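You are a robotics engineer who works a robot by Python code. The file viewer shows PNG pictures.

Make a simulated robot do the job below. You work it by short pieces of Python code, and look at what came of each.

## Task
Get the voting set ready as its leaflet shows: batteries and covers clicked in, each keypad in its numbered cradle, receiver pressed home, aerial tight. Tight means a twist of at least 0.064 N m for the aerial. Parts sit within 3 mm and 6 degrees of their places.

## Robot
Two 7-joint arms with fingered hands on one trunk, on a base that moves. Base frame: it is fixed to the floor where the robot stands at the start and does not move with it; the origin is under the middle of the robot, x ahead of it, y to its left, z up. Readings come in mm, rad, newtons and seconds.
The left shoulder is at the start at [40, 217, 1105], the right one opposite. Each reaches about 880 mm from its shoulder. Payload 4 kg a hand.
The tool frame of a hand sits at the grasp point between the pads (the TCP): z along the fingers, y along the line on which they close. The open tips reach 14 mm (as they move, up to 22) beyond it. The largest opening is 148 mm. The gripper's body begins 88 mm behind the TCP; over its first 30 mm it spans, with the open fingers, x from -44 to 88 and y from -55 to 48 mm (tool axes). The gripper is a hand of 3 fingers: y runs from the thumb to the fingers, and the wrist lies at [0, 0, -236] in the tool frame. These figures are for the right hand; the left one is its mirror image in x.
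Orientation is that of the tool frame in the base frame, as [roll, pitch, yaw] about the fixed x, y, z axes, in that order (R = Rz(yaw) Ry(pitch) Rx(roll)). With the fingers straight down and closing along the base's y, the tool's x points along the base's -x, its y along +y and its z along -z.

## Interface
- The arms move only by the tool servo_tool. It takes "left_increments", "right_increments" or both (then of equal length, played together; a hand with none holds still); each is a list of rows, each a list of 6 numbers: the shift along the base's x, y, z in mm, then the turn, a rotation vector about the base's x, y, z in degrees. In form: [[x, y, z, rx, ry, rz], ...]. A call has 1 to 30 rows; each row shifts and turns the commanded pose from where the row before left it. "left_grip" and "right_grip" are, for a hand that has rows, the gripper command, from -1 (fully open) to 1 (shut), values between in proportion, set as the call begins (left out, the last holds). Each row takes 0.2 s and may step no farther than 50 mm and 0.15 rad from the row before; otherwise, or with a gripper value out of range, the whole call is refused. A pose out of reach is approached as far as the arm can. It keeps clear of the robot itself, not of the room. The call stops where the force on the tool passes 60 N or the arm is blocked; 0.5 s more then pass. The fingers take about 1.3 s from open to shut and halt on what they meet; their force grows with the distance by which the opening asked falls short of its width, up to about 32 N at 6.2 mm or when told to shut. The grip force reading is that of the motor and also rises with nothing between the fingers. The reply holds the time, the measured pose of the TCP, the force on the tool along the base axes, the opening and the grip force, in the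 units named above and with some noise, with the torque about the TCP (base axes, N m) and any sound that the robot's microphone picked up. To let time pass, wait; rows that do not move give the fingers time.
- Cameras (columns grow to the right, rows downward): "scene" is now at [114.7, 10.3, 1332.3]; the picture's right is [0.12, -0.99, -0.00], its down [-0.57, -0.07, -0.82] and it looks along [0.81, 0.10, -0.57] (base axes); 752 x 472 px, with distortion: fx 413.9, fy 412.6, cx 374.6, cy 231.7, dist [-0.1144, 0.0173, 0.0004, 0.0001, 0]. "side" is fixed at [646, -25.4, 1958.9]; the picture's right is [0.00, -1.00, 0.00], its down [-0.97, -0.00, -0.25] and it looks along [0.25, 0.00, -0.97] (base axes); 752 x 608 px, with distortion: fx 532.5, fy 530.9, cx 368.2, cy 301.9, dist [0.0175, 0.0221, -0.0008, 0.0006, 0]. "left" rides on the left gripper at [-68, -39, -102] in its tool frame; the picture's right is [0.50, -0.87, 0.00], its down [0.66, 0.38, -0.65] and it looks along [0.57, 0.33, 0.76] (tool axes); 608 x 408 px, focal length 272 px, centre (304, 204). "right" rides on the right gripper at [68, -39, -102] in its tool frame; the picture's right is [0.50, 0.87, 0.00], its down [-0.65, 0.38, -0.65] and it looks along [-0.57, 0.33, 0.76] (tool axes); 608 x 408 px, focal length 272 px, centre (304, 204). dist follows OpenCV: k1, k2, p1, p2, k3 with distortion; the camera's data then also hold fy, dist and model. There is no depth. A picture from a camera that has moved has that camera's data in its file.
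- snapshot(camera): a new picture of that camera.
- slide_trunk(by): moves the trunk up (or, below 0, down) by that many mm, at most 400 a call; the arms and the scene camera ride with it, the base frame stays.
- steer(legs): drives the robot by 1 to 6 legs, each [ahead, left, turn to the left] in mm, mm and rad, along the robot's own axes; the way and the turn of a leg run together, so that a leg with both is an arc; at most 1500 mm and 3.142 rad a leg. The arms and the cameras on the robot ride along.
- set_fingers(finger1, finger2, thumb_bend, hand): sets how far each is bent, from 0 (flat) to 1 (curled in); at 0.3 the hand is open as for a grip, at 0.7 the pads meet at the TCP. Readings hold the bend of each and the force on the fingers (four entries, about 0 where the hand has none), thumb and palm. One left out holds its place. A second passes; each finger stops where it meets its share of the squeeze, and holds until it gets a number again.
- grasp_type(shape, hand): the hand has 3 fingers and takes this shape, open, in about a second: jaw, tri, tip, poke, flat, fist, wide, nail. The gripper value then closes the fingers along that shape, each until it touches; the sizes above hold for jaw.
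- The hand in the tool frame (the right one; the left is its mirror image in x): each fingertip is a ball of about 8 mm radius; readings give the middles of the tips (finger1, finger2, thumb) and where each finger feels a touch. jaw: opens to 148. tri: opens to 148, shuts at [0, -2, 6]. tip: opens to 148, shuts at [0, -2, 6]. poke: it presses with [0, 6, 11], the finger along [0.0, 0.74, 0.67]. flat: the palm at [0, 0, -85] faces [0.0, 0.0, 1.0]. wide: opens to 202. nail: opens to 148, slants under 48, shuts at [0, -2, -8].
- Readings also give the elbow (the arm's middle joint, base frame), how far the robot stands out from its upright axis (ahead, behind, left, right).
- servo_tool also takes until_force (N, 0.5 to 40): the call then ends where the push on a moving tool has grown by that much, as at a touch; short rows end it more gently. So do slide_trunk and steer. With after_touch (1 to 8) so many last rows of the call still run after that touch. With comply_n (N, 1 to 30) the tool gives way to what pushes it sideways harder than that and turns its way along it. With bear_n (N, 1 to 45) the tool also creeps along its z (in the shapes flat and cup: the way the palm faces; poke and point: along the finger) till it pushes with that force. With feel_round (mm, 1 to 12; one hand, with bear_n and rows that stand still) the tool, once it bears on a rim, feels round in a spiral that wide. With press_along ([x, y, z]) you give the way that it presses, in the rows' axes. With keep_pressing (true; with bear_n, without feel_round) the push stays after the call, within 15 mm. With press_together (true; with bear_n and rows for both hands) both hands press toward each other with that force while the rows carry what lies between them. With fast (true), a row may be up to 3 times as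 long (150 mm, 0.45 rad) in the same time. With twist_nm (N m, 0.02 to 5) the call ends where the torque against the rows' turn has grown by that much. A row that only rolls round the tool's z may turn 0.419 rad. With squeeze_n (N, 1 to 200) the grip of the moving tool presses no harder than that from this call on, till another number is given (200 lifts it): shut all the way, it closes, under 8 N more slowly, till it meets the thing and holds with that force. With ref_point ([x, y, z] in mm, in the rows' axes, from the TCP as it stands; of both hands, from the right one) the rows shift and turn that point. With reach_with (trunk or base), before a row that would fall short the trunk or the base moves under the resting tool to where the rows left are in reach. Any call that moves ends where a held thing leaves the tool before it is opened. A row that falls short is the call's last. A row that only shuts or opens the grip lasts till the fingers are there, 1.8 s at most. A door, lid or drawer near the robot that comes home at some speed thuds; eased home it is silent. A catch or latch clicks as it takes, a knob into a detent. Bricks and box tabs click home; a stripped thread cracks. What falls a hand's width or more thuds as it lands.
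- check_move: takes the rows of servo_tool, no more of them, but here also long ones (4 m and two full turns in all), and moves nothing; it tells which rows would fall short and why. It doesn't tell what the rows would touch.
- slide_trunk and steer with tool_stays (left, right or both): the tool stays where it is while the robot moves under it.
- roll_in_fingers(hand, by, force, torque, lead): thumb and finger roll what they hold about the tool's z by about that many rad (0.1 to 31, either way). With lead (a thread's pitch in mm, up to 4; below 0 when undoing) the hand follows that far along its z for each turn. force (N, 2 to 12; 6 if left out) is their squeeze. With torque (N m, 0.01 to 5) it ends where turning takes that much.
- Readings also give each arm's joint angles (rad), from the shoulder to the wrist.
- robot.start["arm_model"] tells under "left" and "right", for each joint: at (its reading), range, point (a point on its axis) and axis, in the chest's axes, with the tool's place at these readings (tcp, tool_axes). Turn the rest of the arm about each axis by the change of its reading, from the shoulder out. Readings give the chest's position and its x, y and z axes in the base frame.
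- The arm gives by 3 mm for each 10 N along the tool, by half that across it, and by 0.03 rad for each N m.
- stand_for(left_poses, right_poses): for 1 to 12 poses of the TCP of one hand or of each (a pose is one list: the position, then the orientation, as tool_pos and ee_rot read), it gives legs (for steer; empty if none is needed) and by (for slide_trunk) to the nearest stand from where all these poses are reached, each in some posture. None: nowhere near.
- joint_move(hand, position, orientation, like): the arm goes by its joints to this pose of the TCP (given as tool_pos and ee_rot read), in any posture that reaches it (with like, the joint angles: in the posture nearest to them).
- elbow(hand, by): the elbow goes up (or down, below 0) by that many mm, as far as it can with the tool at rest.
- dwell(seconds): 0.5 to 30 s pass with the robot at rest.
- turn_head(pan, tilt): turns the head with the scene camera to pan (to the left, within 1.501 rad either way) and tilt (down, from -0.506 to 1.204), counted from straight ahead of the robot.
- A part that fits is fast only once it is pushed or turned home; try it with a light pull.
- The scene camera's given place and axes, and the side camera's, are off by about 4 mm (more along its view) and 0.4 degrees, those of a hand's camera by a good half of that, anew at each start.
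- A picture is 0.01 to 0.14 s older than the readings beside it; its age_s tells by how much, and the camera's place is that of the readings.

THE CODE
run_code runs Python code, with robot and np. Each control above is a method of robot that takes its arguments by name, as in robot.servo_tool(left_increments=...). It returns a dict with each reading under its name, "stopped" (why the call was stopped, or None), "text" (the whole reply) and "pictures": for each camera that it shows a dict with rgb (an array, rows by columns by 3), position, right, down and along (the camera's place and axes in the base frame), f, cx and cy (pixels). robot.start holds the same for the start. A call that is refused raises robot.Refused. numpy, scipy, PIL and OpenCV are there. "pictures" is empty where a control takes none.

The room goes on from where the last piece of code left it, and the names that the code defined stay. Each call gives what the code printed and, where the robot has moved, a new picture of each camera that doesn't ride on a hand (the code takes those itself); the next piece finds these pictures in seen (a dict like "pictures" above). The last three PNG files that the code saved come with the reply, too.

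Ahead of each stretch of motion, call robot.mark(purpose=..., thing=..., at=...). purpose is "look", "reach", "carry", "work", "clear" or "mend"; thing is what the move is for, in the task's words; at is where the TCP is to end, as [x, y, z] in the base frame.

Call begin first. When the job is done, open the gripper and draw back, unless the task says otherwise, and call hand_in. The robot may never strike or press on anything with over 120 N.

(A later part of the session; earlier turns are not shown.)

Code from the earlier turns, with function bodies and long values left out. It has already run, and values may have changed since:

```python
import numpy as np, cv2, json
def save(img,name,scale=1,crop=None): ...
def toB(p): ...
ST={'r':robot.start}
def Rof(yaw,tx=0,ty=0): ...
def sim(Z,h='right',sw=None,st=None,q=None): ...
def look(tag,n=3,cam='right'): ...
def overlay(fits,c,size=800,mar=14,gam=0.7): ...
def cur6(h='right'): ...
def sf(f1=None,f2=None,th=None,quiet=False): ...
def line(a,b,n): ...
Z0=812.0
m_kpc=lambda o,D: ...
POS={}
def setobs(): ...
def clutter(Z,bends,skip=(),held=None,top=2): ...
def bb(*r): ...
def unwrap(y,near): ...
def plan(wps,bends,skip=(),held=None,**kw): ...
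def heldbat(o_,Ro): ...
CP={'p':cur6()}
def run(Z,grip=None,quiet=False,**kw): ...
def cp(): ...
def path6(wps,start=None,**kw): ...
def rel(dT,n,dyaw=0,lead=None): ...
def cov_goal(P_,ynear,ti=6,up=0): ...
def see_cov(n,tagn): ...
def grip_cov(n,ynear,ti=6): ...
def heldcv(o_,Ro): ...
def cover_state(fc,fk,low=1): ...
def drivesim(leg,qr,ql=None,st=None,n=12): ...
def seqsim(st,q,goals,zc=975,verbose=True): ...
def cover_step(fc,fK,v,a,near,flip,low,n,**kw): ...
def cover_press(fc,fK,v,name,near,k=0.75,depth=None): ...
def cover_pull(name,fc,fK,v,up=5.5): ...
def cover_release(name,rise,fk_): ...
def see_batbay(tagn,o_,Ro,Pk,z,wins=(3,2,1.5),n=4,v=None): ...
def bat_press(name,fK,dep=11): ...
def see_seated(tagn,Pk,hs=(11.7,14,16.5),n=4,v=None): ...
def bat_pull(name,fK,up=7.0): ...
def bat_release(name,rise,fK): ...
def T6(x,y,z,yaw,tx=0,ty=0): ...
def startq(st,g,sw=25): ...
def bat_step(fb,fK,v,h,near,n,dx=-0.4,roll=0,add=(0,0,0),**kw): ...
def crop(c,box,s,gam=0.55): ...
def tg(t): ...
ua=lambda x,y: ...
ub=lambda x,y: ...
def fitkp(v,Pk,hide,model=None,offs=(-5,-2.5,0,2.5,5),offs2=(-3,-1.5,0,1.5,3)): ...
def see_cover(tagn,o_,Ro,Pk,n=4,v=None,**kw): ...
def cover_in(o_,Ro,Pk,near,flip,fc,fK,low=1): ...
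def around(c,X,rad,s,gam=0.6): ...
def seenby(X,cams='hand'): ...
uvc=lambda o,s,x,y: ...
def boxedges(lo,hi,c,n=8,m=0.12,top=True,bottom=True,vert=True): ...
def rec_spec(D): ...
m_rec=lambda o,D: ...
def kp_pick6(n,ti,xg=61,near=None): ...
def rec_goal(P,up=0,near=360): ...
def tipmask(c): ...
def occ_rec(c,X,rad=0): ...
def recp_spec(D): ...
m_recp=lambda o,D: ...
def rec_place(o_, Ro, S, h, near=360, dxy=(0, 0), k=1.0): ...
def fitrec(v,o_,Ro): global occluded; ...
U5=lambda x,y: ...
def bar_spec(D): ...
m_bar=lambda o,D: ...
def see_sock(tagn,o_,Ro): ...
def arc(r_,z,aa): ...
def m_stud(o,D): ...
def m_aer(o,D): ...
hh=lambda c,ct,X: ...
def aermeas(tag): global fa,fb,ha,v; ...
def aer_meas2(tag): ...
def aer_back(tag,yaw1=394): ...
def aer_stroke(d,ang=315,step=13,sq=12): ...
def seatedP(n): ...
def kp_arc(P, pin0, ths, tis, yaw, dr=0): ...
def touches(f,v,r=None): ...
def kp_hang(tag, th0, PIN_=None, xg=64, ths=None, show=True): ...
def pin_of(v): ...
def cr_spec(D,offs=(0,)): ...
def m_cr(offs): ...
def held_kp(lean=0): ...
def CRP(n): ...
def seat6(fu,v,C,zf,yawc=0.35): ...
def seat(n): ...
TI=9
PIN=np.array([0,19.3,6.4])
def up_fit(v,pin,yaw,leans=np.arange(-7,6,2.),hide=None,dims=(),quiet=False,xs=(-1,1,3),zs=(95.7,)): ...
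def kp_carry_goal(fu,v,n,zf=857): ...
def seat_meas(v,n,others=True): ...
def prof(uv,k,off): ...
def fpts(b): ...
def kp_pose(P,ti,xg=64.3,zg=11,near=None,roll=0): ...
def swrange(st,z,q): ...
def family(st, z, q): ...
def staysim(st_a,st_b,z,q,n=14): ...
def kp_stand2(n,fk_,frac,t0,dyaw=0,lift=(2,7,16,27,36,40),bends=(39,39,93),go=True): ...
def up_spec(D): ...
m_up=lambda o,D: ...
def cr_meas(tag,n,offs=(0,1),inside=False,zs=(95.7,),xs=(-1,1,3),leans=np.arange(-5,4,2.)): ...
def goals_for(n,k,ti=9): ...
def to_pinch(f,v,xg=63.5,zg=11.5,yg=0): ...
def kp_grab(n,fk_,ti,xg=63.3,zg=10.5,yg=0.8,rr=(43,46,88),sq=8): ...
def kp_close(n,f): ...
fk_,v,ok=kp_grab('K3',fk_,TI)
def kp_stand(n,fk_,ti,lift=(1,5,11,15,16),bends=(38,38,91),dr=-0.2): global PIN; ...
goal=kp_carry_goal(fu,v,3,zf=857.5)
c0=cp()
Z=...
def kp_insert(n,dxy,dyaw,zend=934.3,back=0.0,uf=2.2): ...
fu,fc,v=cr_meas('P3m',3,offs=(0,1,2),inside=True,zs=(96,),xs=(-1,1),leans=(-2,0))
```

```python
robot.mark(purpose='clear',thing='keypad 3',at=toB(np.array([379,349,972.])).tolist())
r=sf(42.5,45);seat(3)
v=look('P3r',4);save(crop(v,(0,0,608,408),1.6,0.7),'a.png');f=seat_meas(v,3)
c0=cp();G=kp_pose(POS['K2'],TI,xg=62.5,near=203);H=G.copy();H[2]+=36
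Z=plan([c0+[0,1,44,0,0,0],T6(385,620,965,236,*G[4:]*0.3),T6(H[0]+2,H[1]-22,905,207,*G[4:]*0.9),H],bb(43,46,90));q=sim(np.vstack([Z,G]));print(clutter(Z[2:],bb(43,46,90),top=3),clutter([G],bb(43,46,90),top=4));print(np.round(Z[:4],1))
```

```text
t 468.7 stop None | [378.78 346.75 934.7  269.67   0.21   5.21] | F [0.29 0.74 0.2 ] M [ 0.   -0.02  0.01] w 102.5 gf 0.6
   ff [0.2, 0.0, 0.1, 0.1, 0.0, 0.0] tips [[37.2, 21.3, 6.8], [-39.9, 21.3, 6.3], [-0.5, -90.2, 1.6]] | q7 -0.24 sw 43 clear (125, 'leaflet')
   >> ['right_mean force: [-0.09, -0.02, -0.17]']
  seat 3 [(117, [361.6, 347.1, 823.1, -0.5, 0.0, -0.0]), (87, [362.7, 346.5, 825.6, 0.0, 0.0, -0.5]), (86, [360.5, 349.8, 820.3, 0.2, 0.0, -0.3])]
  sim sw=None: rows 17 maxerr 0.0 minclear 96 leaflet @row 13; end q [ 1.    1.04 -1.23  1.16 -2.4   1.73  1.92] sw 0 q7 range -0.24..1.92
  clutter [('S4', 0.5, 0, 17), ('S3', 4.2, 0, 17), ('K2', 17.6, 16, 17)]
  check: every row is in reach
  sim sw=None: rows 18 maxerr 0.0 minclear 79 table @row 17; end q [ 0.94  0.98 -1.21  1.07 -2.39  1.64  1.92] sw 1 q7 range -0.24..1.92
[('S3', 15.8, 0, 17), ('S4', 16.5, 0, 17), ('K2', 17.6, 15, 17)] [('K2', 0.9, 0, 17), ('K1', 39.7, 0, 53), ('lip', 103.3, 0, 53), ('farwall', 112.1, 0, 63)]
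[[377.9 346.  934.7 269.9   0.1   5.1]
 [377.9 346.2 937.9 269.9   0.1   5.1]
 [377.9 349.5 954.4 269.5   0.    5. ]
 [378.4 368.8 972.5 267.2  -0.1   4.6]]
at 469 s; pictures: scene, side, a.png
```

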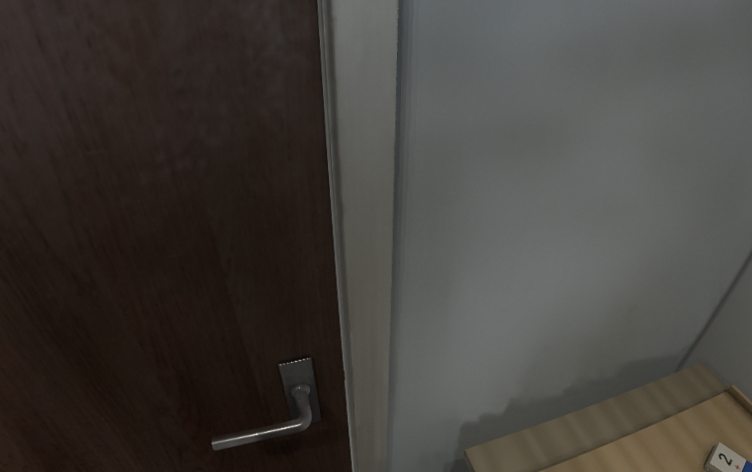

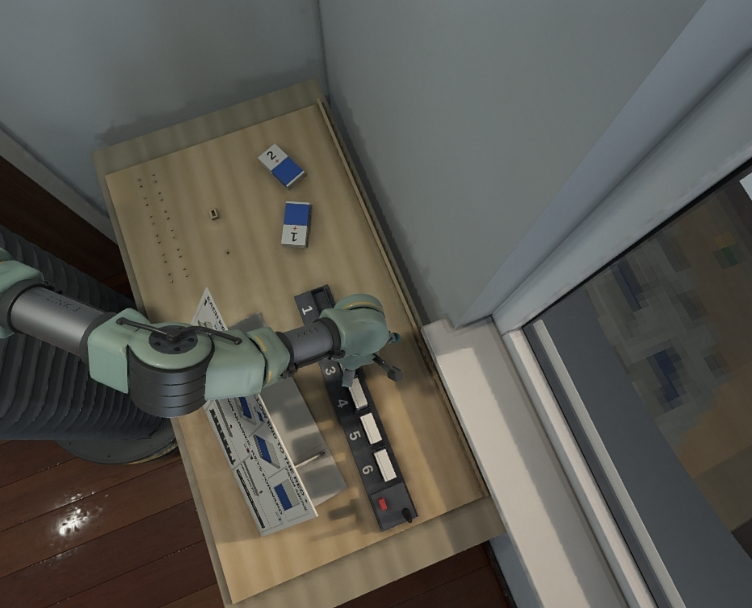

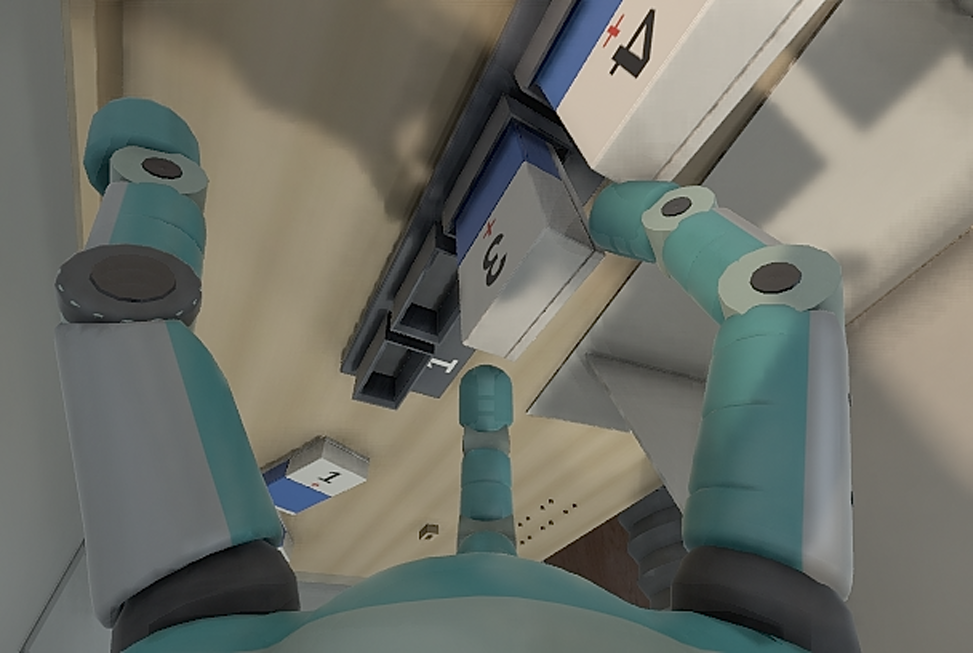

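```python
robot.mark(purpose='reach',thing='keypad 2',at=toB(G[:3]).tolist())
r=run(Z)
v=look('P2a',4);save(crop(v,(0,0,608,408),1.6,0.7),'a.png')
fk_=fitkp(v,POS['K2'],None,model=m_kpc);save(overlay(fk_,v),'b.png')
```

```text
t 473.2 stop None | [373.57 869.33 869.65 203.05  -8.46  -3.39] | F [-0.17 -0.15 -0.5 ] M [-0.01  0.02 -0.02] w 103.4 gf 0.0
   ff [0.1, 0.1, 0.0, 0.0, 0.0, 0.0] tips [[38.0, 21.9, 5.5], [-39.9, 21.3, 6.3], [-0.5, -90.2, 1.6]] | q7 1.93 sw 0 clear (105, 'leaflet')
   miss [-0.62  5.35  1.31 -0.04 -0.18  0.14] | tcp reading miss [0.3  5.14 2.56]
  kp [(125, [393.3, 820.3, 813.0, 113.2]), (85, [391.6, 824.2, 813.0, 113.2]), (85, [391.6, 824.2, 813.0, 113.2])]
at 473 s; pictures: scene, side, a.png, b.png
```

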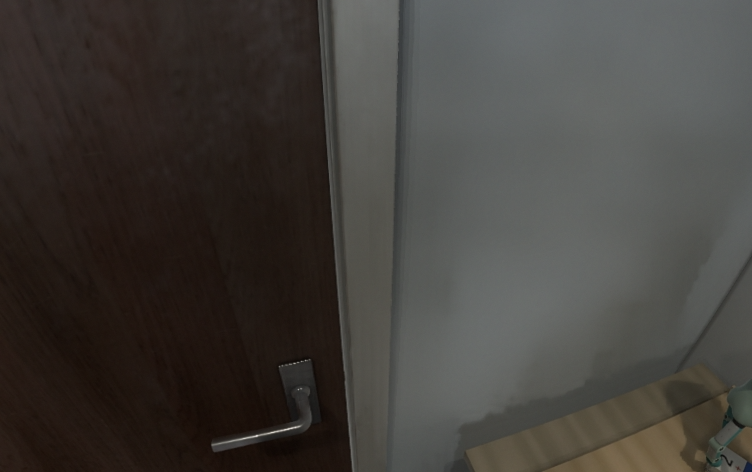

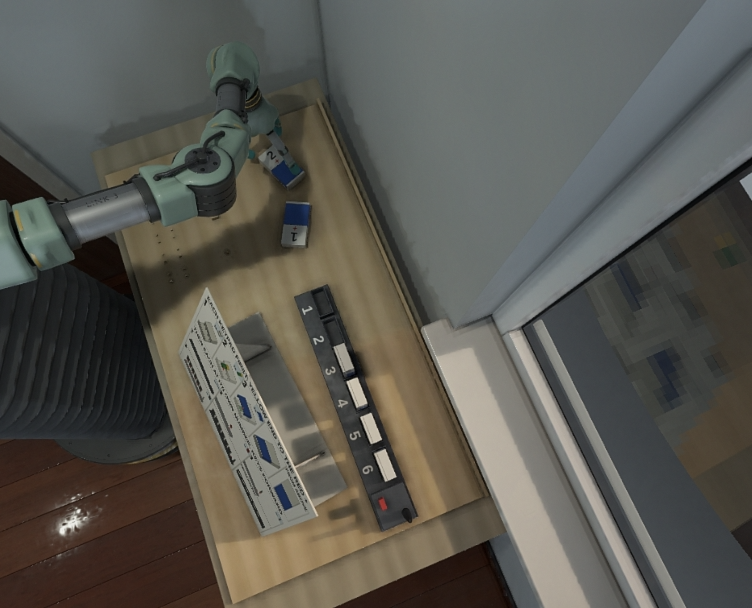

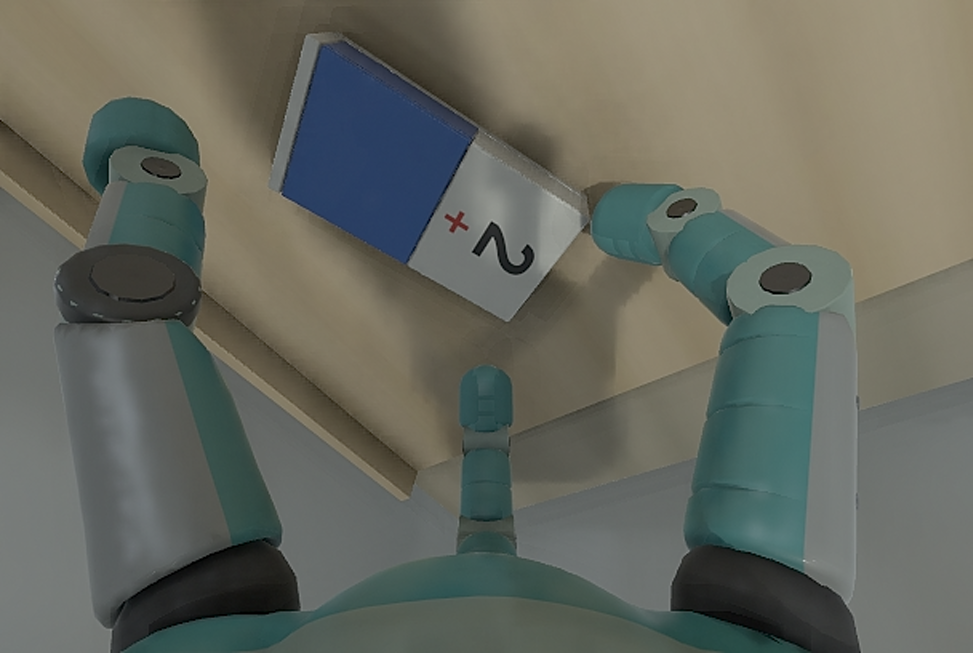

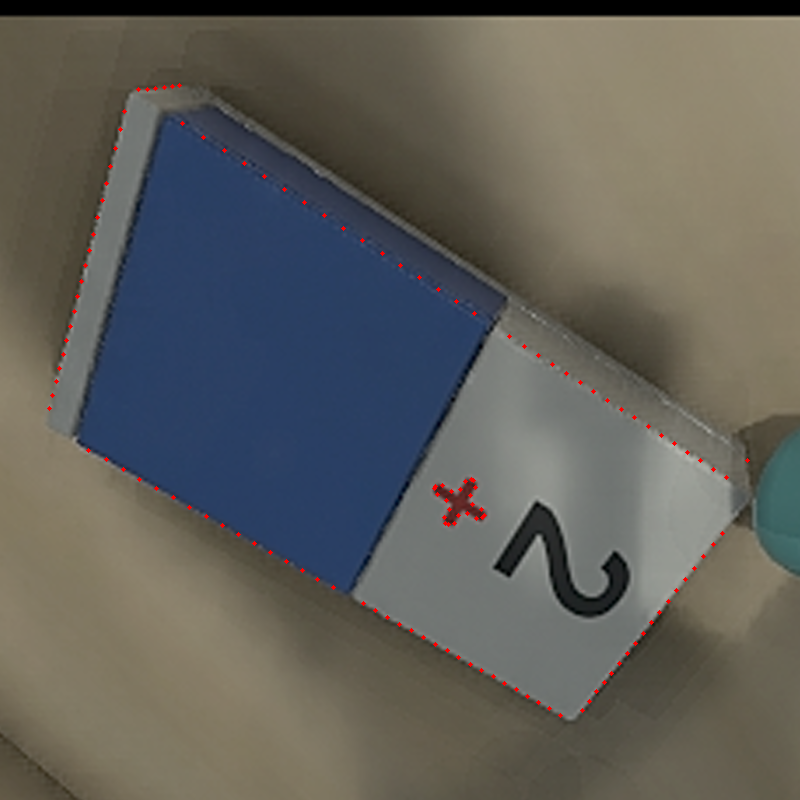

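```python
CP['p'][1]+=1.5;CP['p'][2]+=0.4
fk_,v,ok=kp_grab('K2',fk_,TI,xg=62.3,yg=0.4);print(ok)
```

```text
sim sw=None: rows 6 maxerr 0.0 minclear 79 table @row 5; end q [ 0.93  1.   -1.22  1.08 -2.38  1.63  1.93] sw 1 q7 range 1.92..1.93
  clutter [('K2', 1.3, 4, 17), ('K1', 38.6, 6, 53), ('lip', 102.5, 5, 53)]
t 474.6 stop None | [375.09 859.64 833.14 202.91  -8.56  -3.34] | F [-0.43  0.28 -0.7 ] M [-0.   -0.01 -0.03] w 103.4 gf 0.2
   ff [0.0, 0.1, 0.0, 0.1, 0.0, 0.0] tips [[38.0, 21.9, 5.5], [-39.9, 21.3, 6.3], [-0.5, -90.2, 1.6]] | q7 1.94 sw 2 clear (86, 'table')
   miss [-0.46 -1.12  0.43 -0.28 -0.29  0.2 ] | tcp reading miss [ 0.81 -0.54  1.79]
  kp [(130, [394.0, 819.9, 812.8, 113.1]), (90, [392.6, 823.7, 812.3, 113.1]), (90, [392.6, 823.7, 812.3, 113.1])]
  to pinch [ 1.16  0.8  -0.46] in kp [ 0.28 -1.38 -0.46]
t 475.9 stop None | [373.66 859.67 832.88 203.08  -8.46  -3.43] | F [-0.67 -0.06  0.4 ] M [ 0.03  0.01 -0.01] w 98.2 gf 2.1
   ff [2.4, 2.2, 0.0, 0.0, 0.1, 0.1] tips [[33.1, 18.5, 7.1], [-34.2, 18.7, 6.5], [-0.3, -91.3, 1.7]] | q7 1.94 sw 2 clear (84, 'table')
   >> ['right_mean force: [0.14, 0.11, 0.18]', 'right_touch: [[27.4, 18.5, 7.0], [-28.3, 17.7, 8.9], -]']
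  kp [(128, [392.8, 817.6, 813.1, 114.2]), (88, [391.3, 821.4, 812.8, 114.2]), (87, [391.4, 821.4, 812.7, 114.1])]
  touch in kp [[63.9, 27.3, 10.0], [61.7, -28.4, 8.1]] tips in kp [[64.0, 33.0, 9.9], [63.0, -34.3, 10.3]]
True
at 476 s; pictures: scene, side, b.png
```

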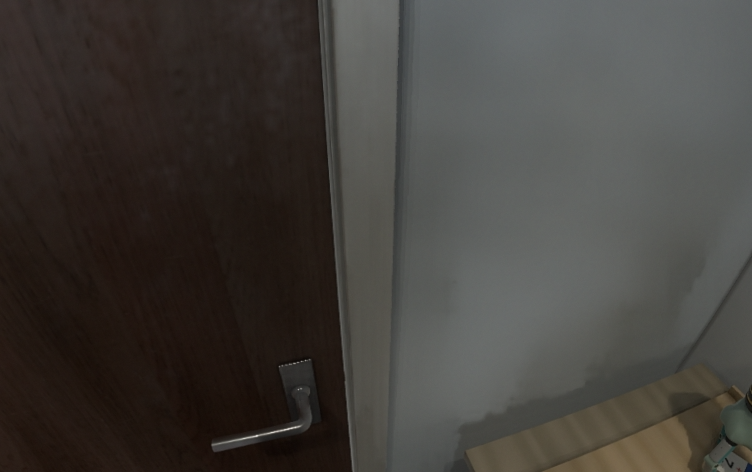

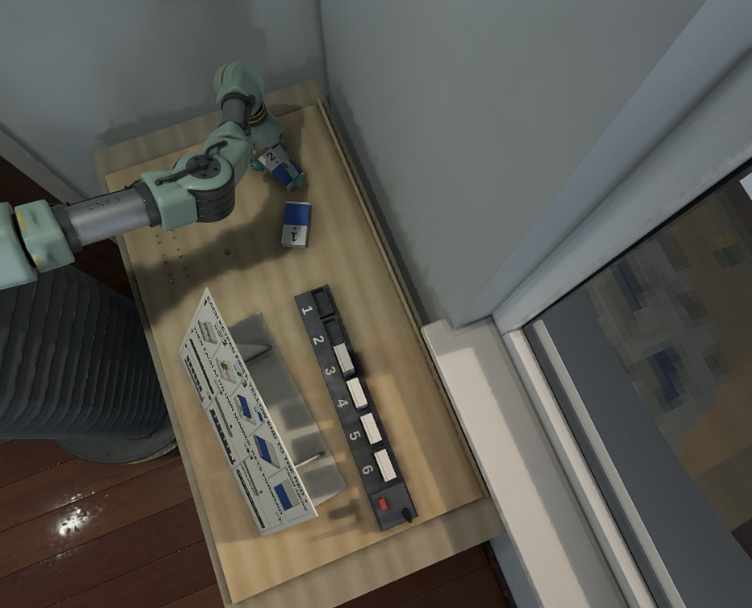

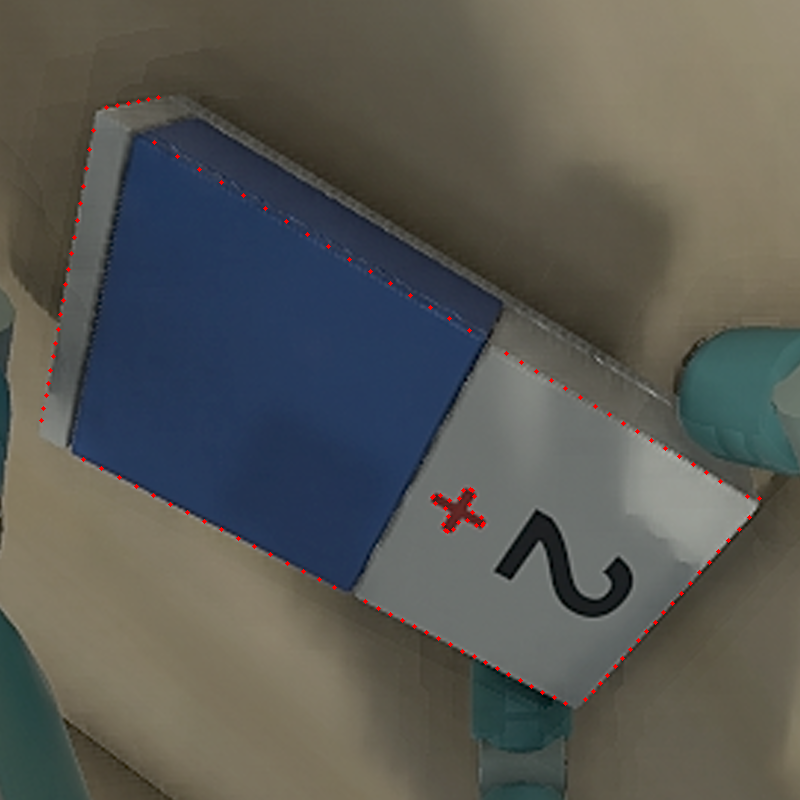

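```python
robot.mark(purpose='carry',thing='keypad 2',at=toB(np.array([378.5,419.5,934.])).tolist())
fu,v=kp_stand('K2',fk_,TI,dr=-0.6)
```

```text
sim sw=None: rows 18 maxerr 0.0 minclear 84 table @row 0; end q [ 0.89  1.37 -1.11  1.29 -2.11  1.6   1.75] sw 6 q7 range 1.75..1.93
  clutter [('K1', 37.0, 0, 53), ('lip', 86.8, 13, 53), ('backwall', 105.1, 13, 63)]
t 479.9 stop None | [419.83 764.15 927.13 203.46  -0.01  -0.05] | F [-0.02  0.22 -0.7 ] M [-0.01 -0.03  0.06] w 98.9 gf 2.3
   ff [2.3, 2.2, 0.0, 0.0, 0.0, 0.1] tips [[33.1, 18.5, 7.1], [-34.1, 18.2, 7.6], [-0.3, -91.3, 1.7]] | q7 1.76 sw 7 clear (104, 'backwall')
   >> ['right_touch: [[25.8, 17.7, 6.7], [-27.7, 18.7, 7.9], -]']
   miss [ 0.96 -0.   -1.65  0.37 -0.01 -0.05] | tcp reading miss [ 0.17 -1.03 -1.07]
  up [(147, -6.3), (142, -5.0), (140, -5.9), (139, -5.1), (122, -5.9)] P [417.53 771.98 827.05 -66.23   0.37  -6.  ]
  touch in kp [[0.1, -26.2, 94.0], [-0.8, 27.3, 92.6]] tips in kp [[-0.8, -33.4, 93.8], [-0.2, 33.7, 92.8]]
at 480 s; pictures: scene, side, a.png, b.png
```

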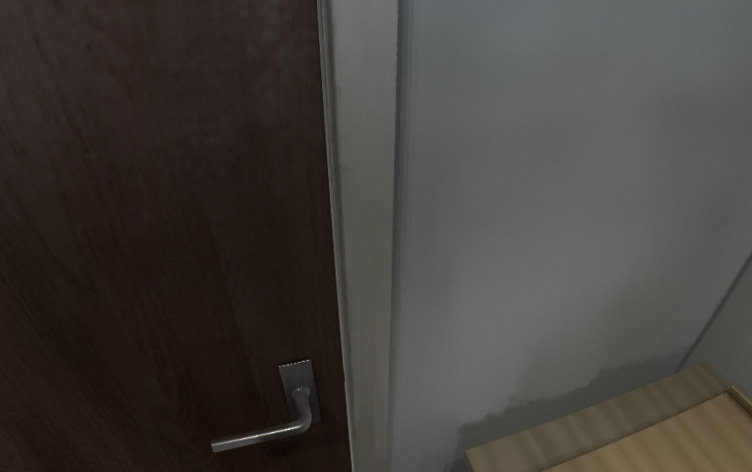

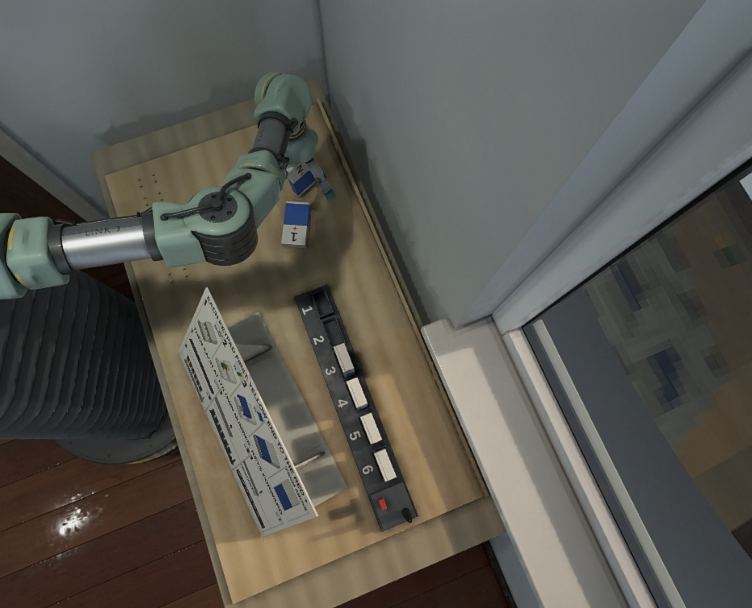

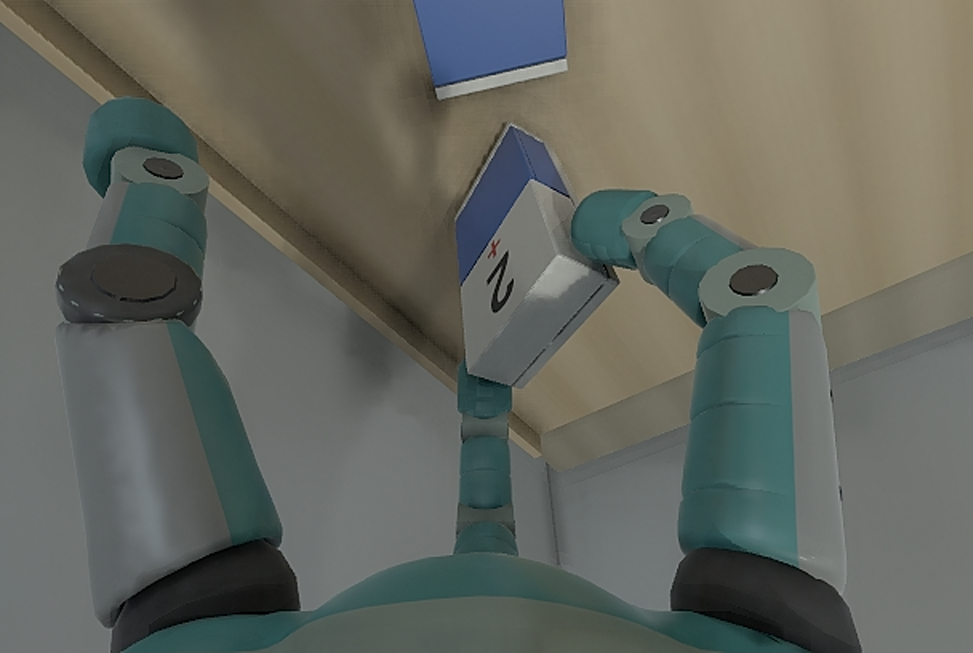

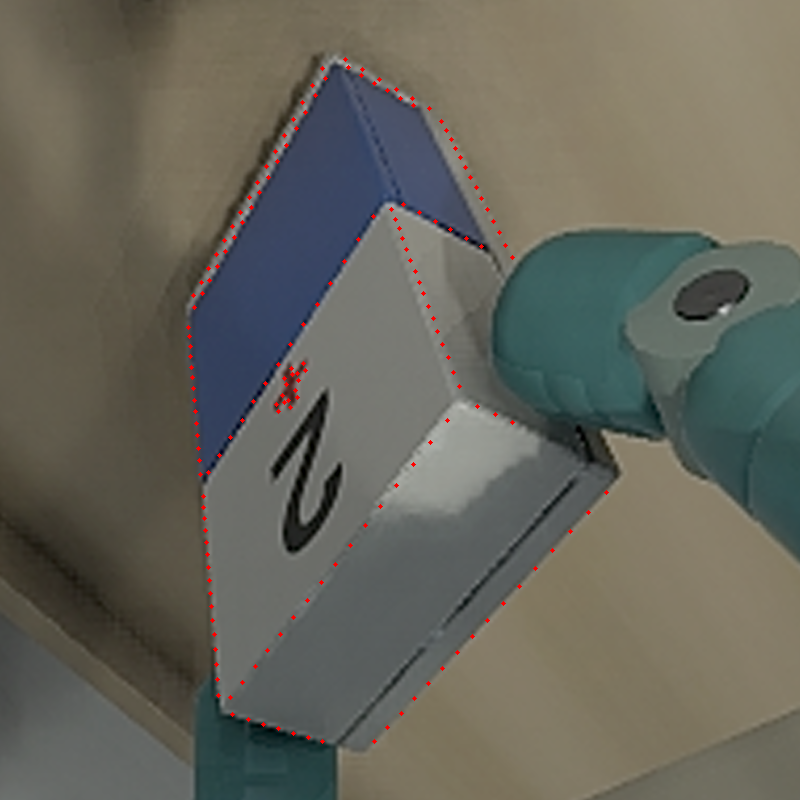

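```python
goal=kp_carry_goal(fu,v,2,zf=857.5);goal[4]=0;goal[0]-=1;print(goal)
c0=cp()
Z=plan([c0+[0,0,30,2,0,0],T6(400,660,968,232,0,1.5),T6(goal[0]+1,goal[1]+50,970,267,*goal[4:]),goal],bb(38,38,91),held=held_kp(),v=30,w=7);print(clutter(Z,bb(38,38,91),held=held_kp(),top=4))
r=run(Z)
fu,fc,v=cr_meas('P2k',2,offs=(0,1),zs=(93.7,),xs=(-2,0,2),leans=(-3,-1,1))
```

```text
[377.44 418.82 956.18 270.03   0.     5.97]
  sim sw=None: rows 16 maxerr 0.0 minclear 105 backwall @row 0; end q [ 0.94  2.   -1.77  1.36 -1.35  1.18 -0.02] sw 45 q7 range -0.02..1.75
  clutter [('cradles', 8.2, 15, 77), ('S3', 16.5, 15, 75), ('K1', 25.9, 0, 77)]
  check: every row is in reach
[('cradles', 8.2, 16, 77), ('S3', 16.5, 16, 75), ('K1', 25.8, 0, 77), ('barplate', 33.7, 16, 77)]
t 483.3 stop None | [377.62 417.56 953.46 270.01   0.37   6.06] | F [ 0.13  0.06 -0.8 ] M [ 0.02 -0.03  0.01] w 98.9 gf 2.3
   ff [2.2, 2.2, 0.0, 0.0, 0.0, 0.1] tips [[33.1, 18.5, 7.1], [-34.1, 18.2, 7.6], [-0.3, -91.3, 1.7]] | q7 -0.04 sw 44 clear (122, 'backwall')
   >> ['right_touch: [[25.5, 18.0, 6.3], [-27.9, 19.0, 7.4], -]']
   miss [ 0.18 -1.26 -2.73 -0.01  0.37  0.09] | tcp reading miss [-0.01 -2.26 -1.48]
  up [(148, -0.1), (143, -0.2), (141, -0.1), (140, -0.1), (118, -0.8)] P [359.12 418.68 854.61   0.54   0.4   -0.04]
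  touch in kp [[-0.3, -25.9, 94.5], [-0.9, 27.5, 93.5]] tips in kp [[-0.9, -33.5, 93.8], [-0.0, 33.7, 93.2]]
  cradle [(108, [360.5, 419.7, 849.5, 0.4]), (99, [360.1, 421.2, 847.8, 0.4]), (99, [360.1, 421.2, 847.8, 0.4])]
  foot - cradle rim centre [-1.4  -1.04  5.07] dyaw 0.1 lean [ 0.4  -0.04]
at 483 s; pictures: scene, side, a.png, b.png
```

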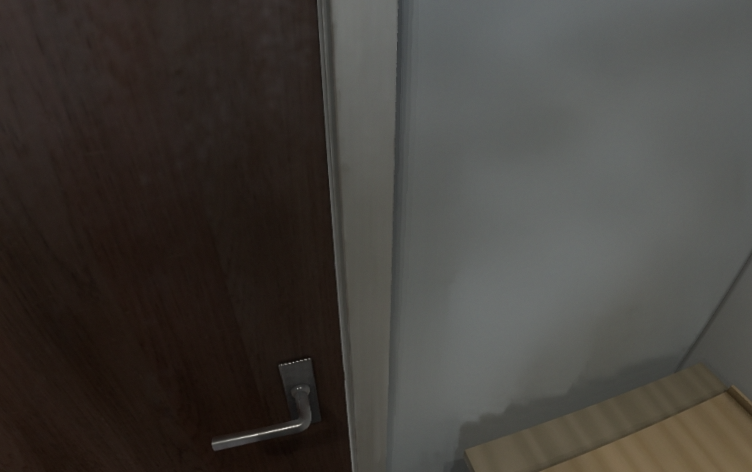

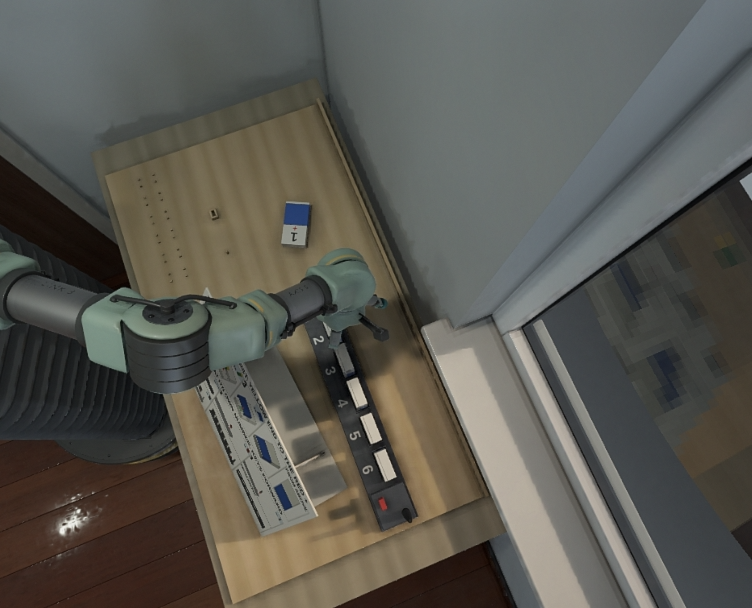

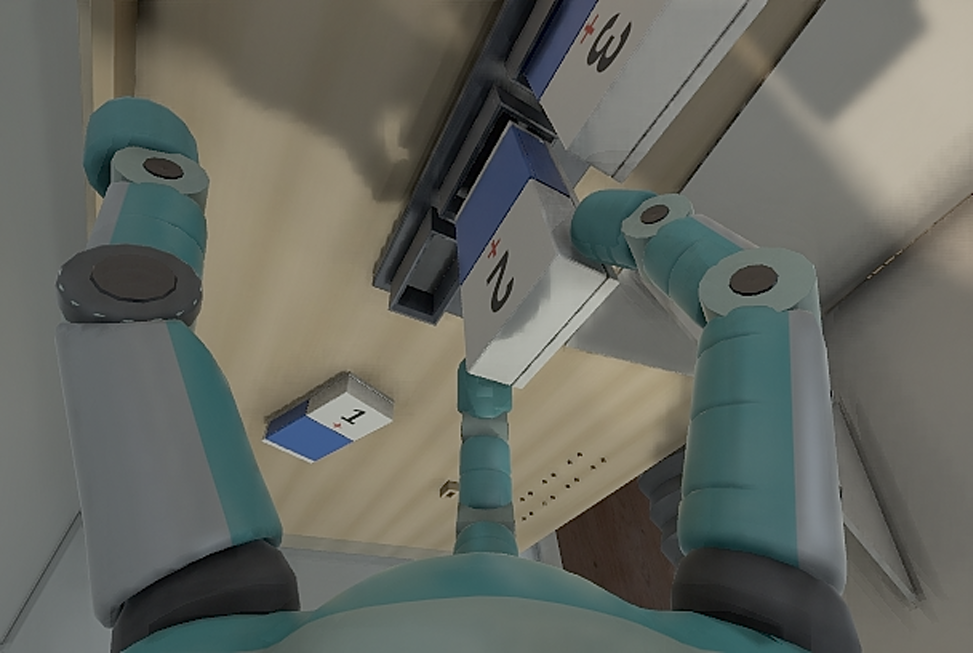

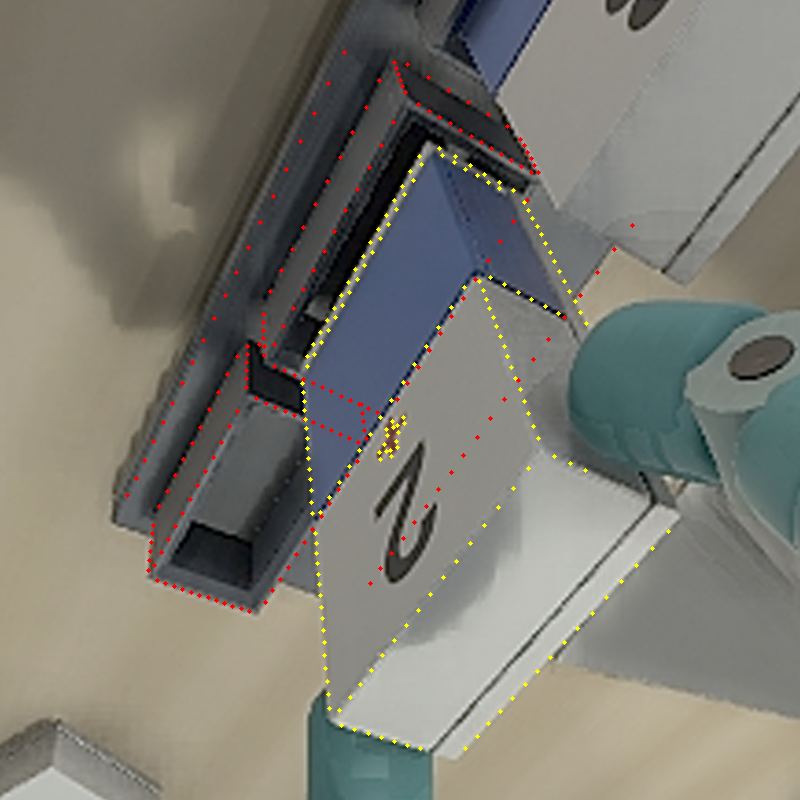

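```python
r=kp_insert(2,[1.0,0.3],0.0,zend=934.6)
fu,fc,v=cr_meas('P2m',2,offs=(0,1),inside=True,zs=(93.7,),xs=(-1,1),leans=(-1,1))
```

```text
t 485.6 stop None | [377.09 418.71 933.89 270.03   0.24   6.05] | F [-0.24 -0.34 -1.8 ] M [ 0.01 -0.06 -0.01] w 98.9 gf 2.3
   ff [2.2, 2.2, 0.1, 0.0, 0.1, 0.0] tips [[33.1, 18.5, 7.1], [-34.1, 18.2, 7.6], [-0.3, -91.3, 1.7]] | q7 -0.03 sw 46 clear (122, 'backwall')
   >> ['right_touch: [[25.7, 17.5, 6.5], [-27.5, 19.2, 7.8], -]']
   miss [-1.36 -0.23 -0.71  0.    0.2   0.07] | tcp reading miss [-0.13 -0.15  0.1 ]
  up [(121, -0.4), (120, -0.4), (118, -0.5), (81, 2.3)] P [359.02 420.42 834.86   0.18   0.63  -0.37]
  touch in kp [[0.5, -26.3, 94.6], [-1.2, 26.8, 93.1]] tips in kp [[-0.6, -33.7, 94.2], [-0.1, 33.4, 93.2]]
  cradle [(110, [360.2, 419.0, 850.1, 0.5]), (101, [359.7, 420.5, 848.5, 0.5]), (101, [359.7, 420.5, 848.5, 0.5])]
  foot - cradle rim centre [ -1.2    1.42 -15.28] dyaw -0.3 lean [ 0.63 -0.37]
at 486 s; pictures: scene, side, a.png, b.png
```

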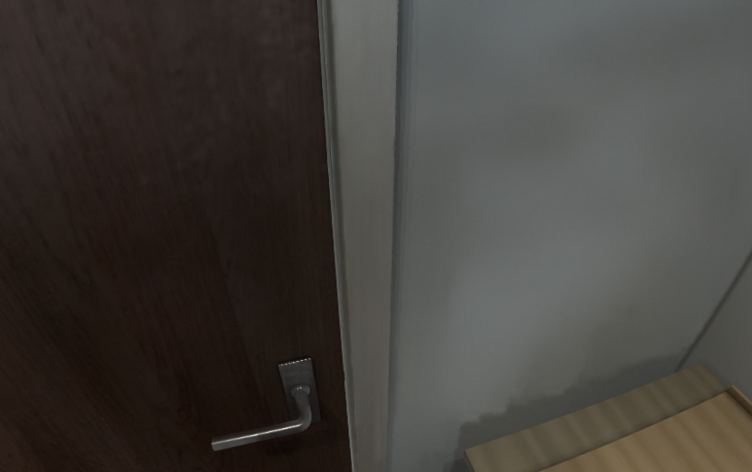

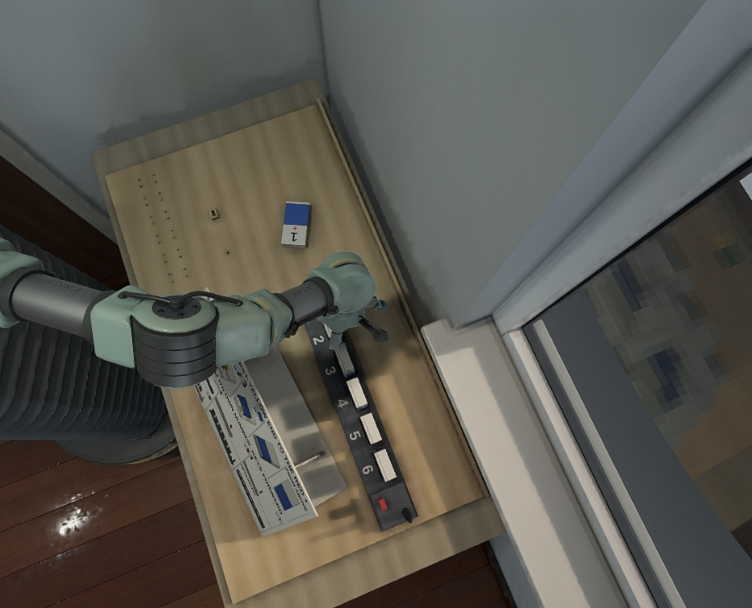

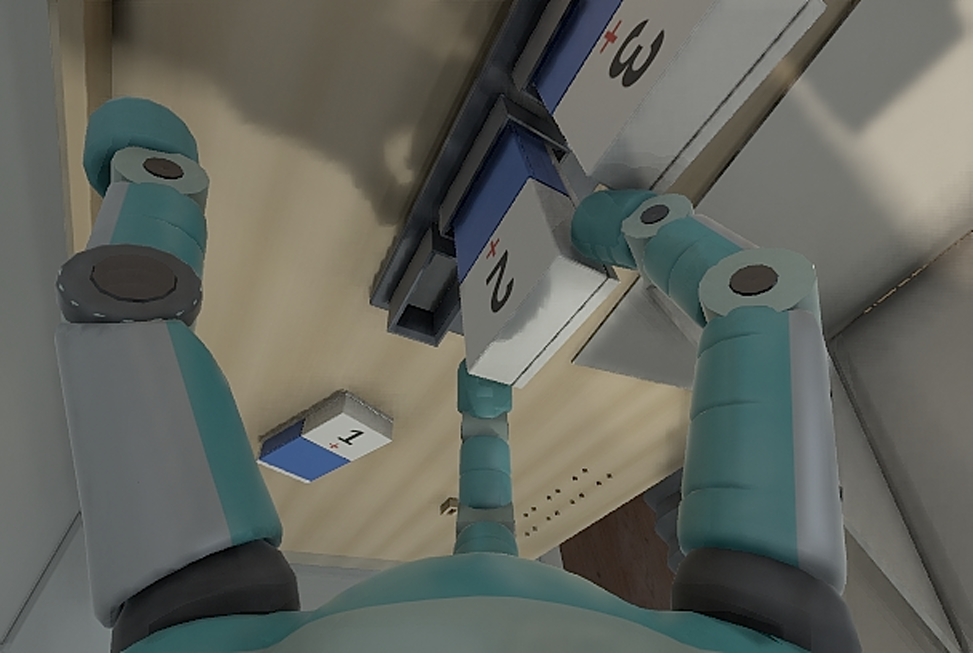

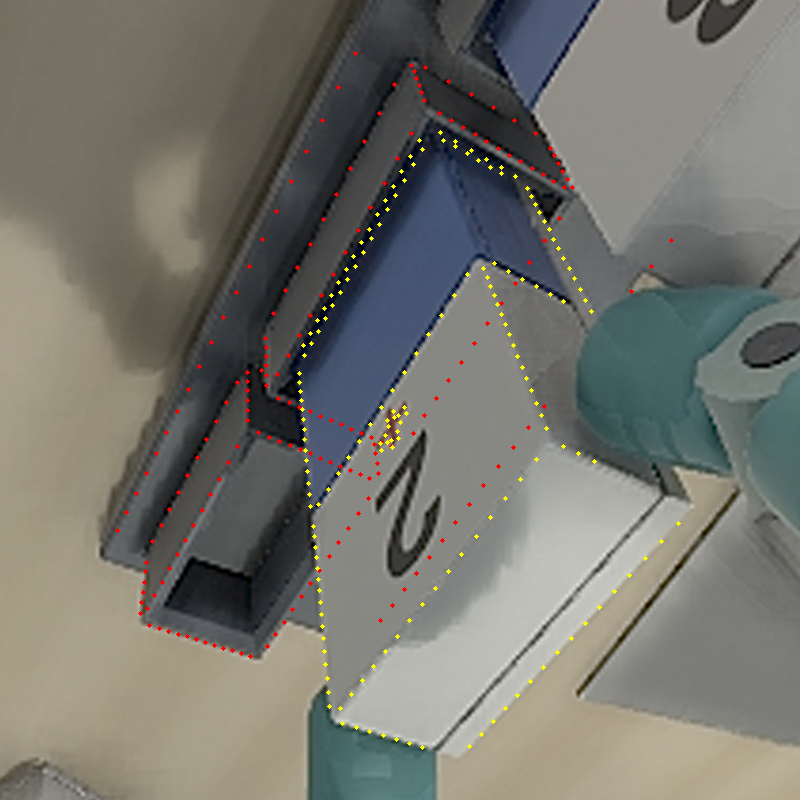

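```python
robot.mark(purpose='clear',thing='keypad 2',at=toB(np.array([378,421,972.])).tolist())
r=sf(42.5,45);seat(2)
v=look('P2r',4);save(crop(v,(0,0,608,408),1.6,0.7),'a.png');f=seat_meas(v,2)
fk1=fitkp(v,POS['K1'],None,model=m_kpc)
c0=cp();G=kp_pose(POS['K1'],TI,xg=62.5,near=335);H=G.copy();H[2]+=36
Z=plan([c0+[0,1,42,0,0,0],T6(374,540,962,300,G[4]*0.4,2),T6(H[0]+2,H[1]-16,902,331,*G[4:]*0.9),H],bb(43,46,90));q=sim(np.vstack([Z,G]));print(clutter(Z[2:],bb(43,46,90),top=3),clutter([G],bb(43,46,90),top=4));print(np.round(Z[:4],1))
```

```text
t 486.9 stop None | [377.06 418.37 933.58 270.02   0.22   6.06] | F [ 0.5  -0.09  0.  ] M [-0.04  0.03  0.01] w 101.3 gf 0.4
   ff [0.8, 0.1, 0.0, 0.1, 0.0, 0.0] tips [[36.1, 19.7, 7.9], [-37.9, 21.0, 6.7], [-0.6, -90.4, 1.7]] | q7 -0.03 sw 46 clear (122, 'backwall')
   >> ['right_mean force: [0.39, 0.34, 0.01]', 'right_touch: [[44.9, 20.8, 7.1], -, -]']
  seat 2 [(116, [359.8, 419.4, 824.3, -0.2, 0.0, -0.1]), (82, [359.2, 421.9, 822.6, 0.7, 0.0, -0.3]), (82, [359.2, 421.8, 822.5, 0.6, 0.0, -0.4])]
  kp [(118, [376.5, 704.6, 815.4, 244.9]), (112, [374.1, 712.8, 809.4, 245.0]), (112, [374.1, 712.9, 809.4, 245.0])]
  sim sw=None: rows 13 maxerr 0.0 minclear 98 leaflet @row 12; end q [ 0.91  1.67 -1.62  1.68 -1.82  0.82 -0.15] sw 35 q7 range -0.16..-0.02
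  clutter [('S3', 0.9, 0, 17), ('S2', 3.5, 0, 17), ('K1', 17.6, 12, 17)]
  check: every row is in reach
  sim sw=None: rows 14 maxerr 0.0 minclear 79 table @row 13; end q [ 0.87  1.6  -1.68  1.61 -1.79  0.71 -0.12] sw 40 q7 range -0.16..-0.02
[('S2', 13.9, 0, 17), ('S3', 14.3, 0, 17), ('K1', 17.6, 11, 17)] [('K1', 0.9, 0, 17), ('barplate', 82.6, 0, 9), ('cradles', 83.9, 0, 5), ('lip', 116.3, 0, 53)]
[[378.2 418.9 934.5 270.    0.1   6. ]
 [378.2 419.  937.4 270.    0.1   6. ]
 [378.1 421.4 951.9 270.6   0.2   5.9]
 [377.7 435.  968.8 273.8   0.5   5.5]]
at 487 s; pictures: scene, side, a.png
```

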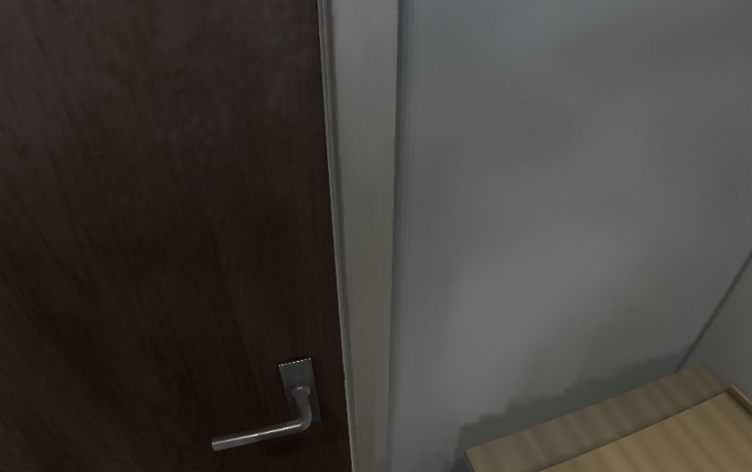

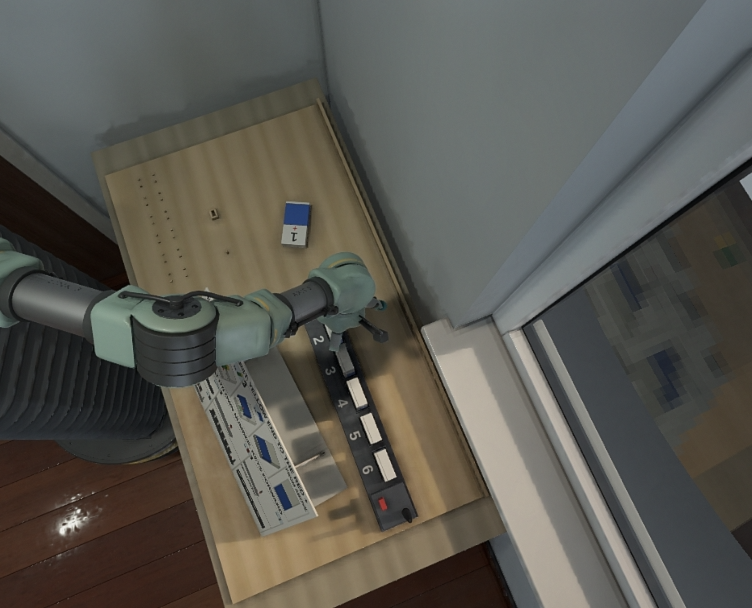

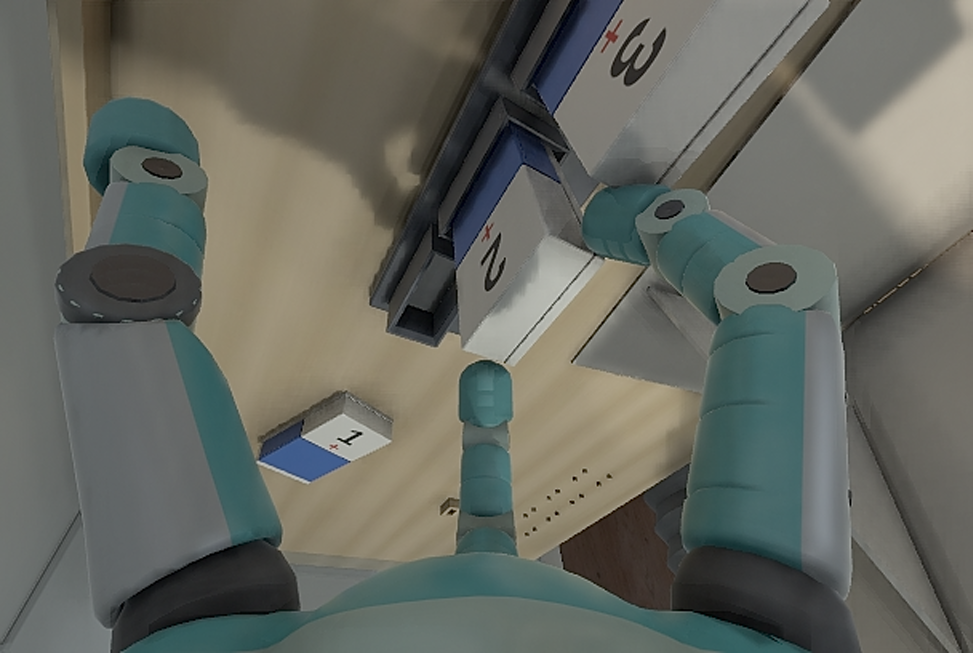

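```python
robot.mark(purpose='reach',thing='keypad 1',at=toB(G[:3]).tolist())
r=run(Z)
v=look('P1a',4);save(crop(v,(0,0,608,408),1.6,0.7),'a.png')
fk_=fitkp(v,POS['K1'],None,model=m_kpc);save(overlay(fk_,v),'b.png')
```

```text
t 489.9 stop None | [357.62 668.9  867.39 335.26   8.24  -3.71] | F [0.03 0.63 0.2 ] M [-0.01 -0.02 -0.05] w 103.2 gf 0.1
   ff [0.0, 0.1, 0.0, 0.0, 0.0, 0.0] tips [[37.3, 21.2, 6.3], [-39.7, 21.7, 5.5], [-0.6, -90.4, 1.7]] | q7 -0.15 sw 36 clear (98, 'leaflet')
   miss [-1.05 -0.57 -0.95  0.15  0.08  0.08] | tcp reading miss [ 0.16 -2.47 -0.14]
  kp [(113, [378.1, 709.6, 812.6, 244.8]), (83, [375.9, 706.1, 811.8, 244.7]), (83, [375.9, 706.1, 811.8, 244.7])]
at 490 s; pictures: scene, side, a.png, b.png
```

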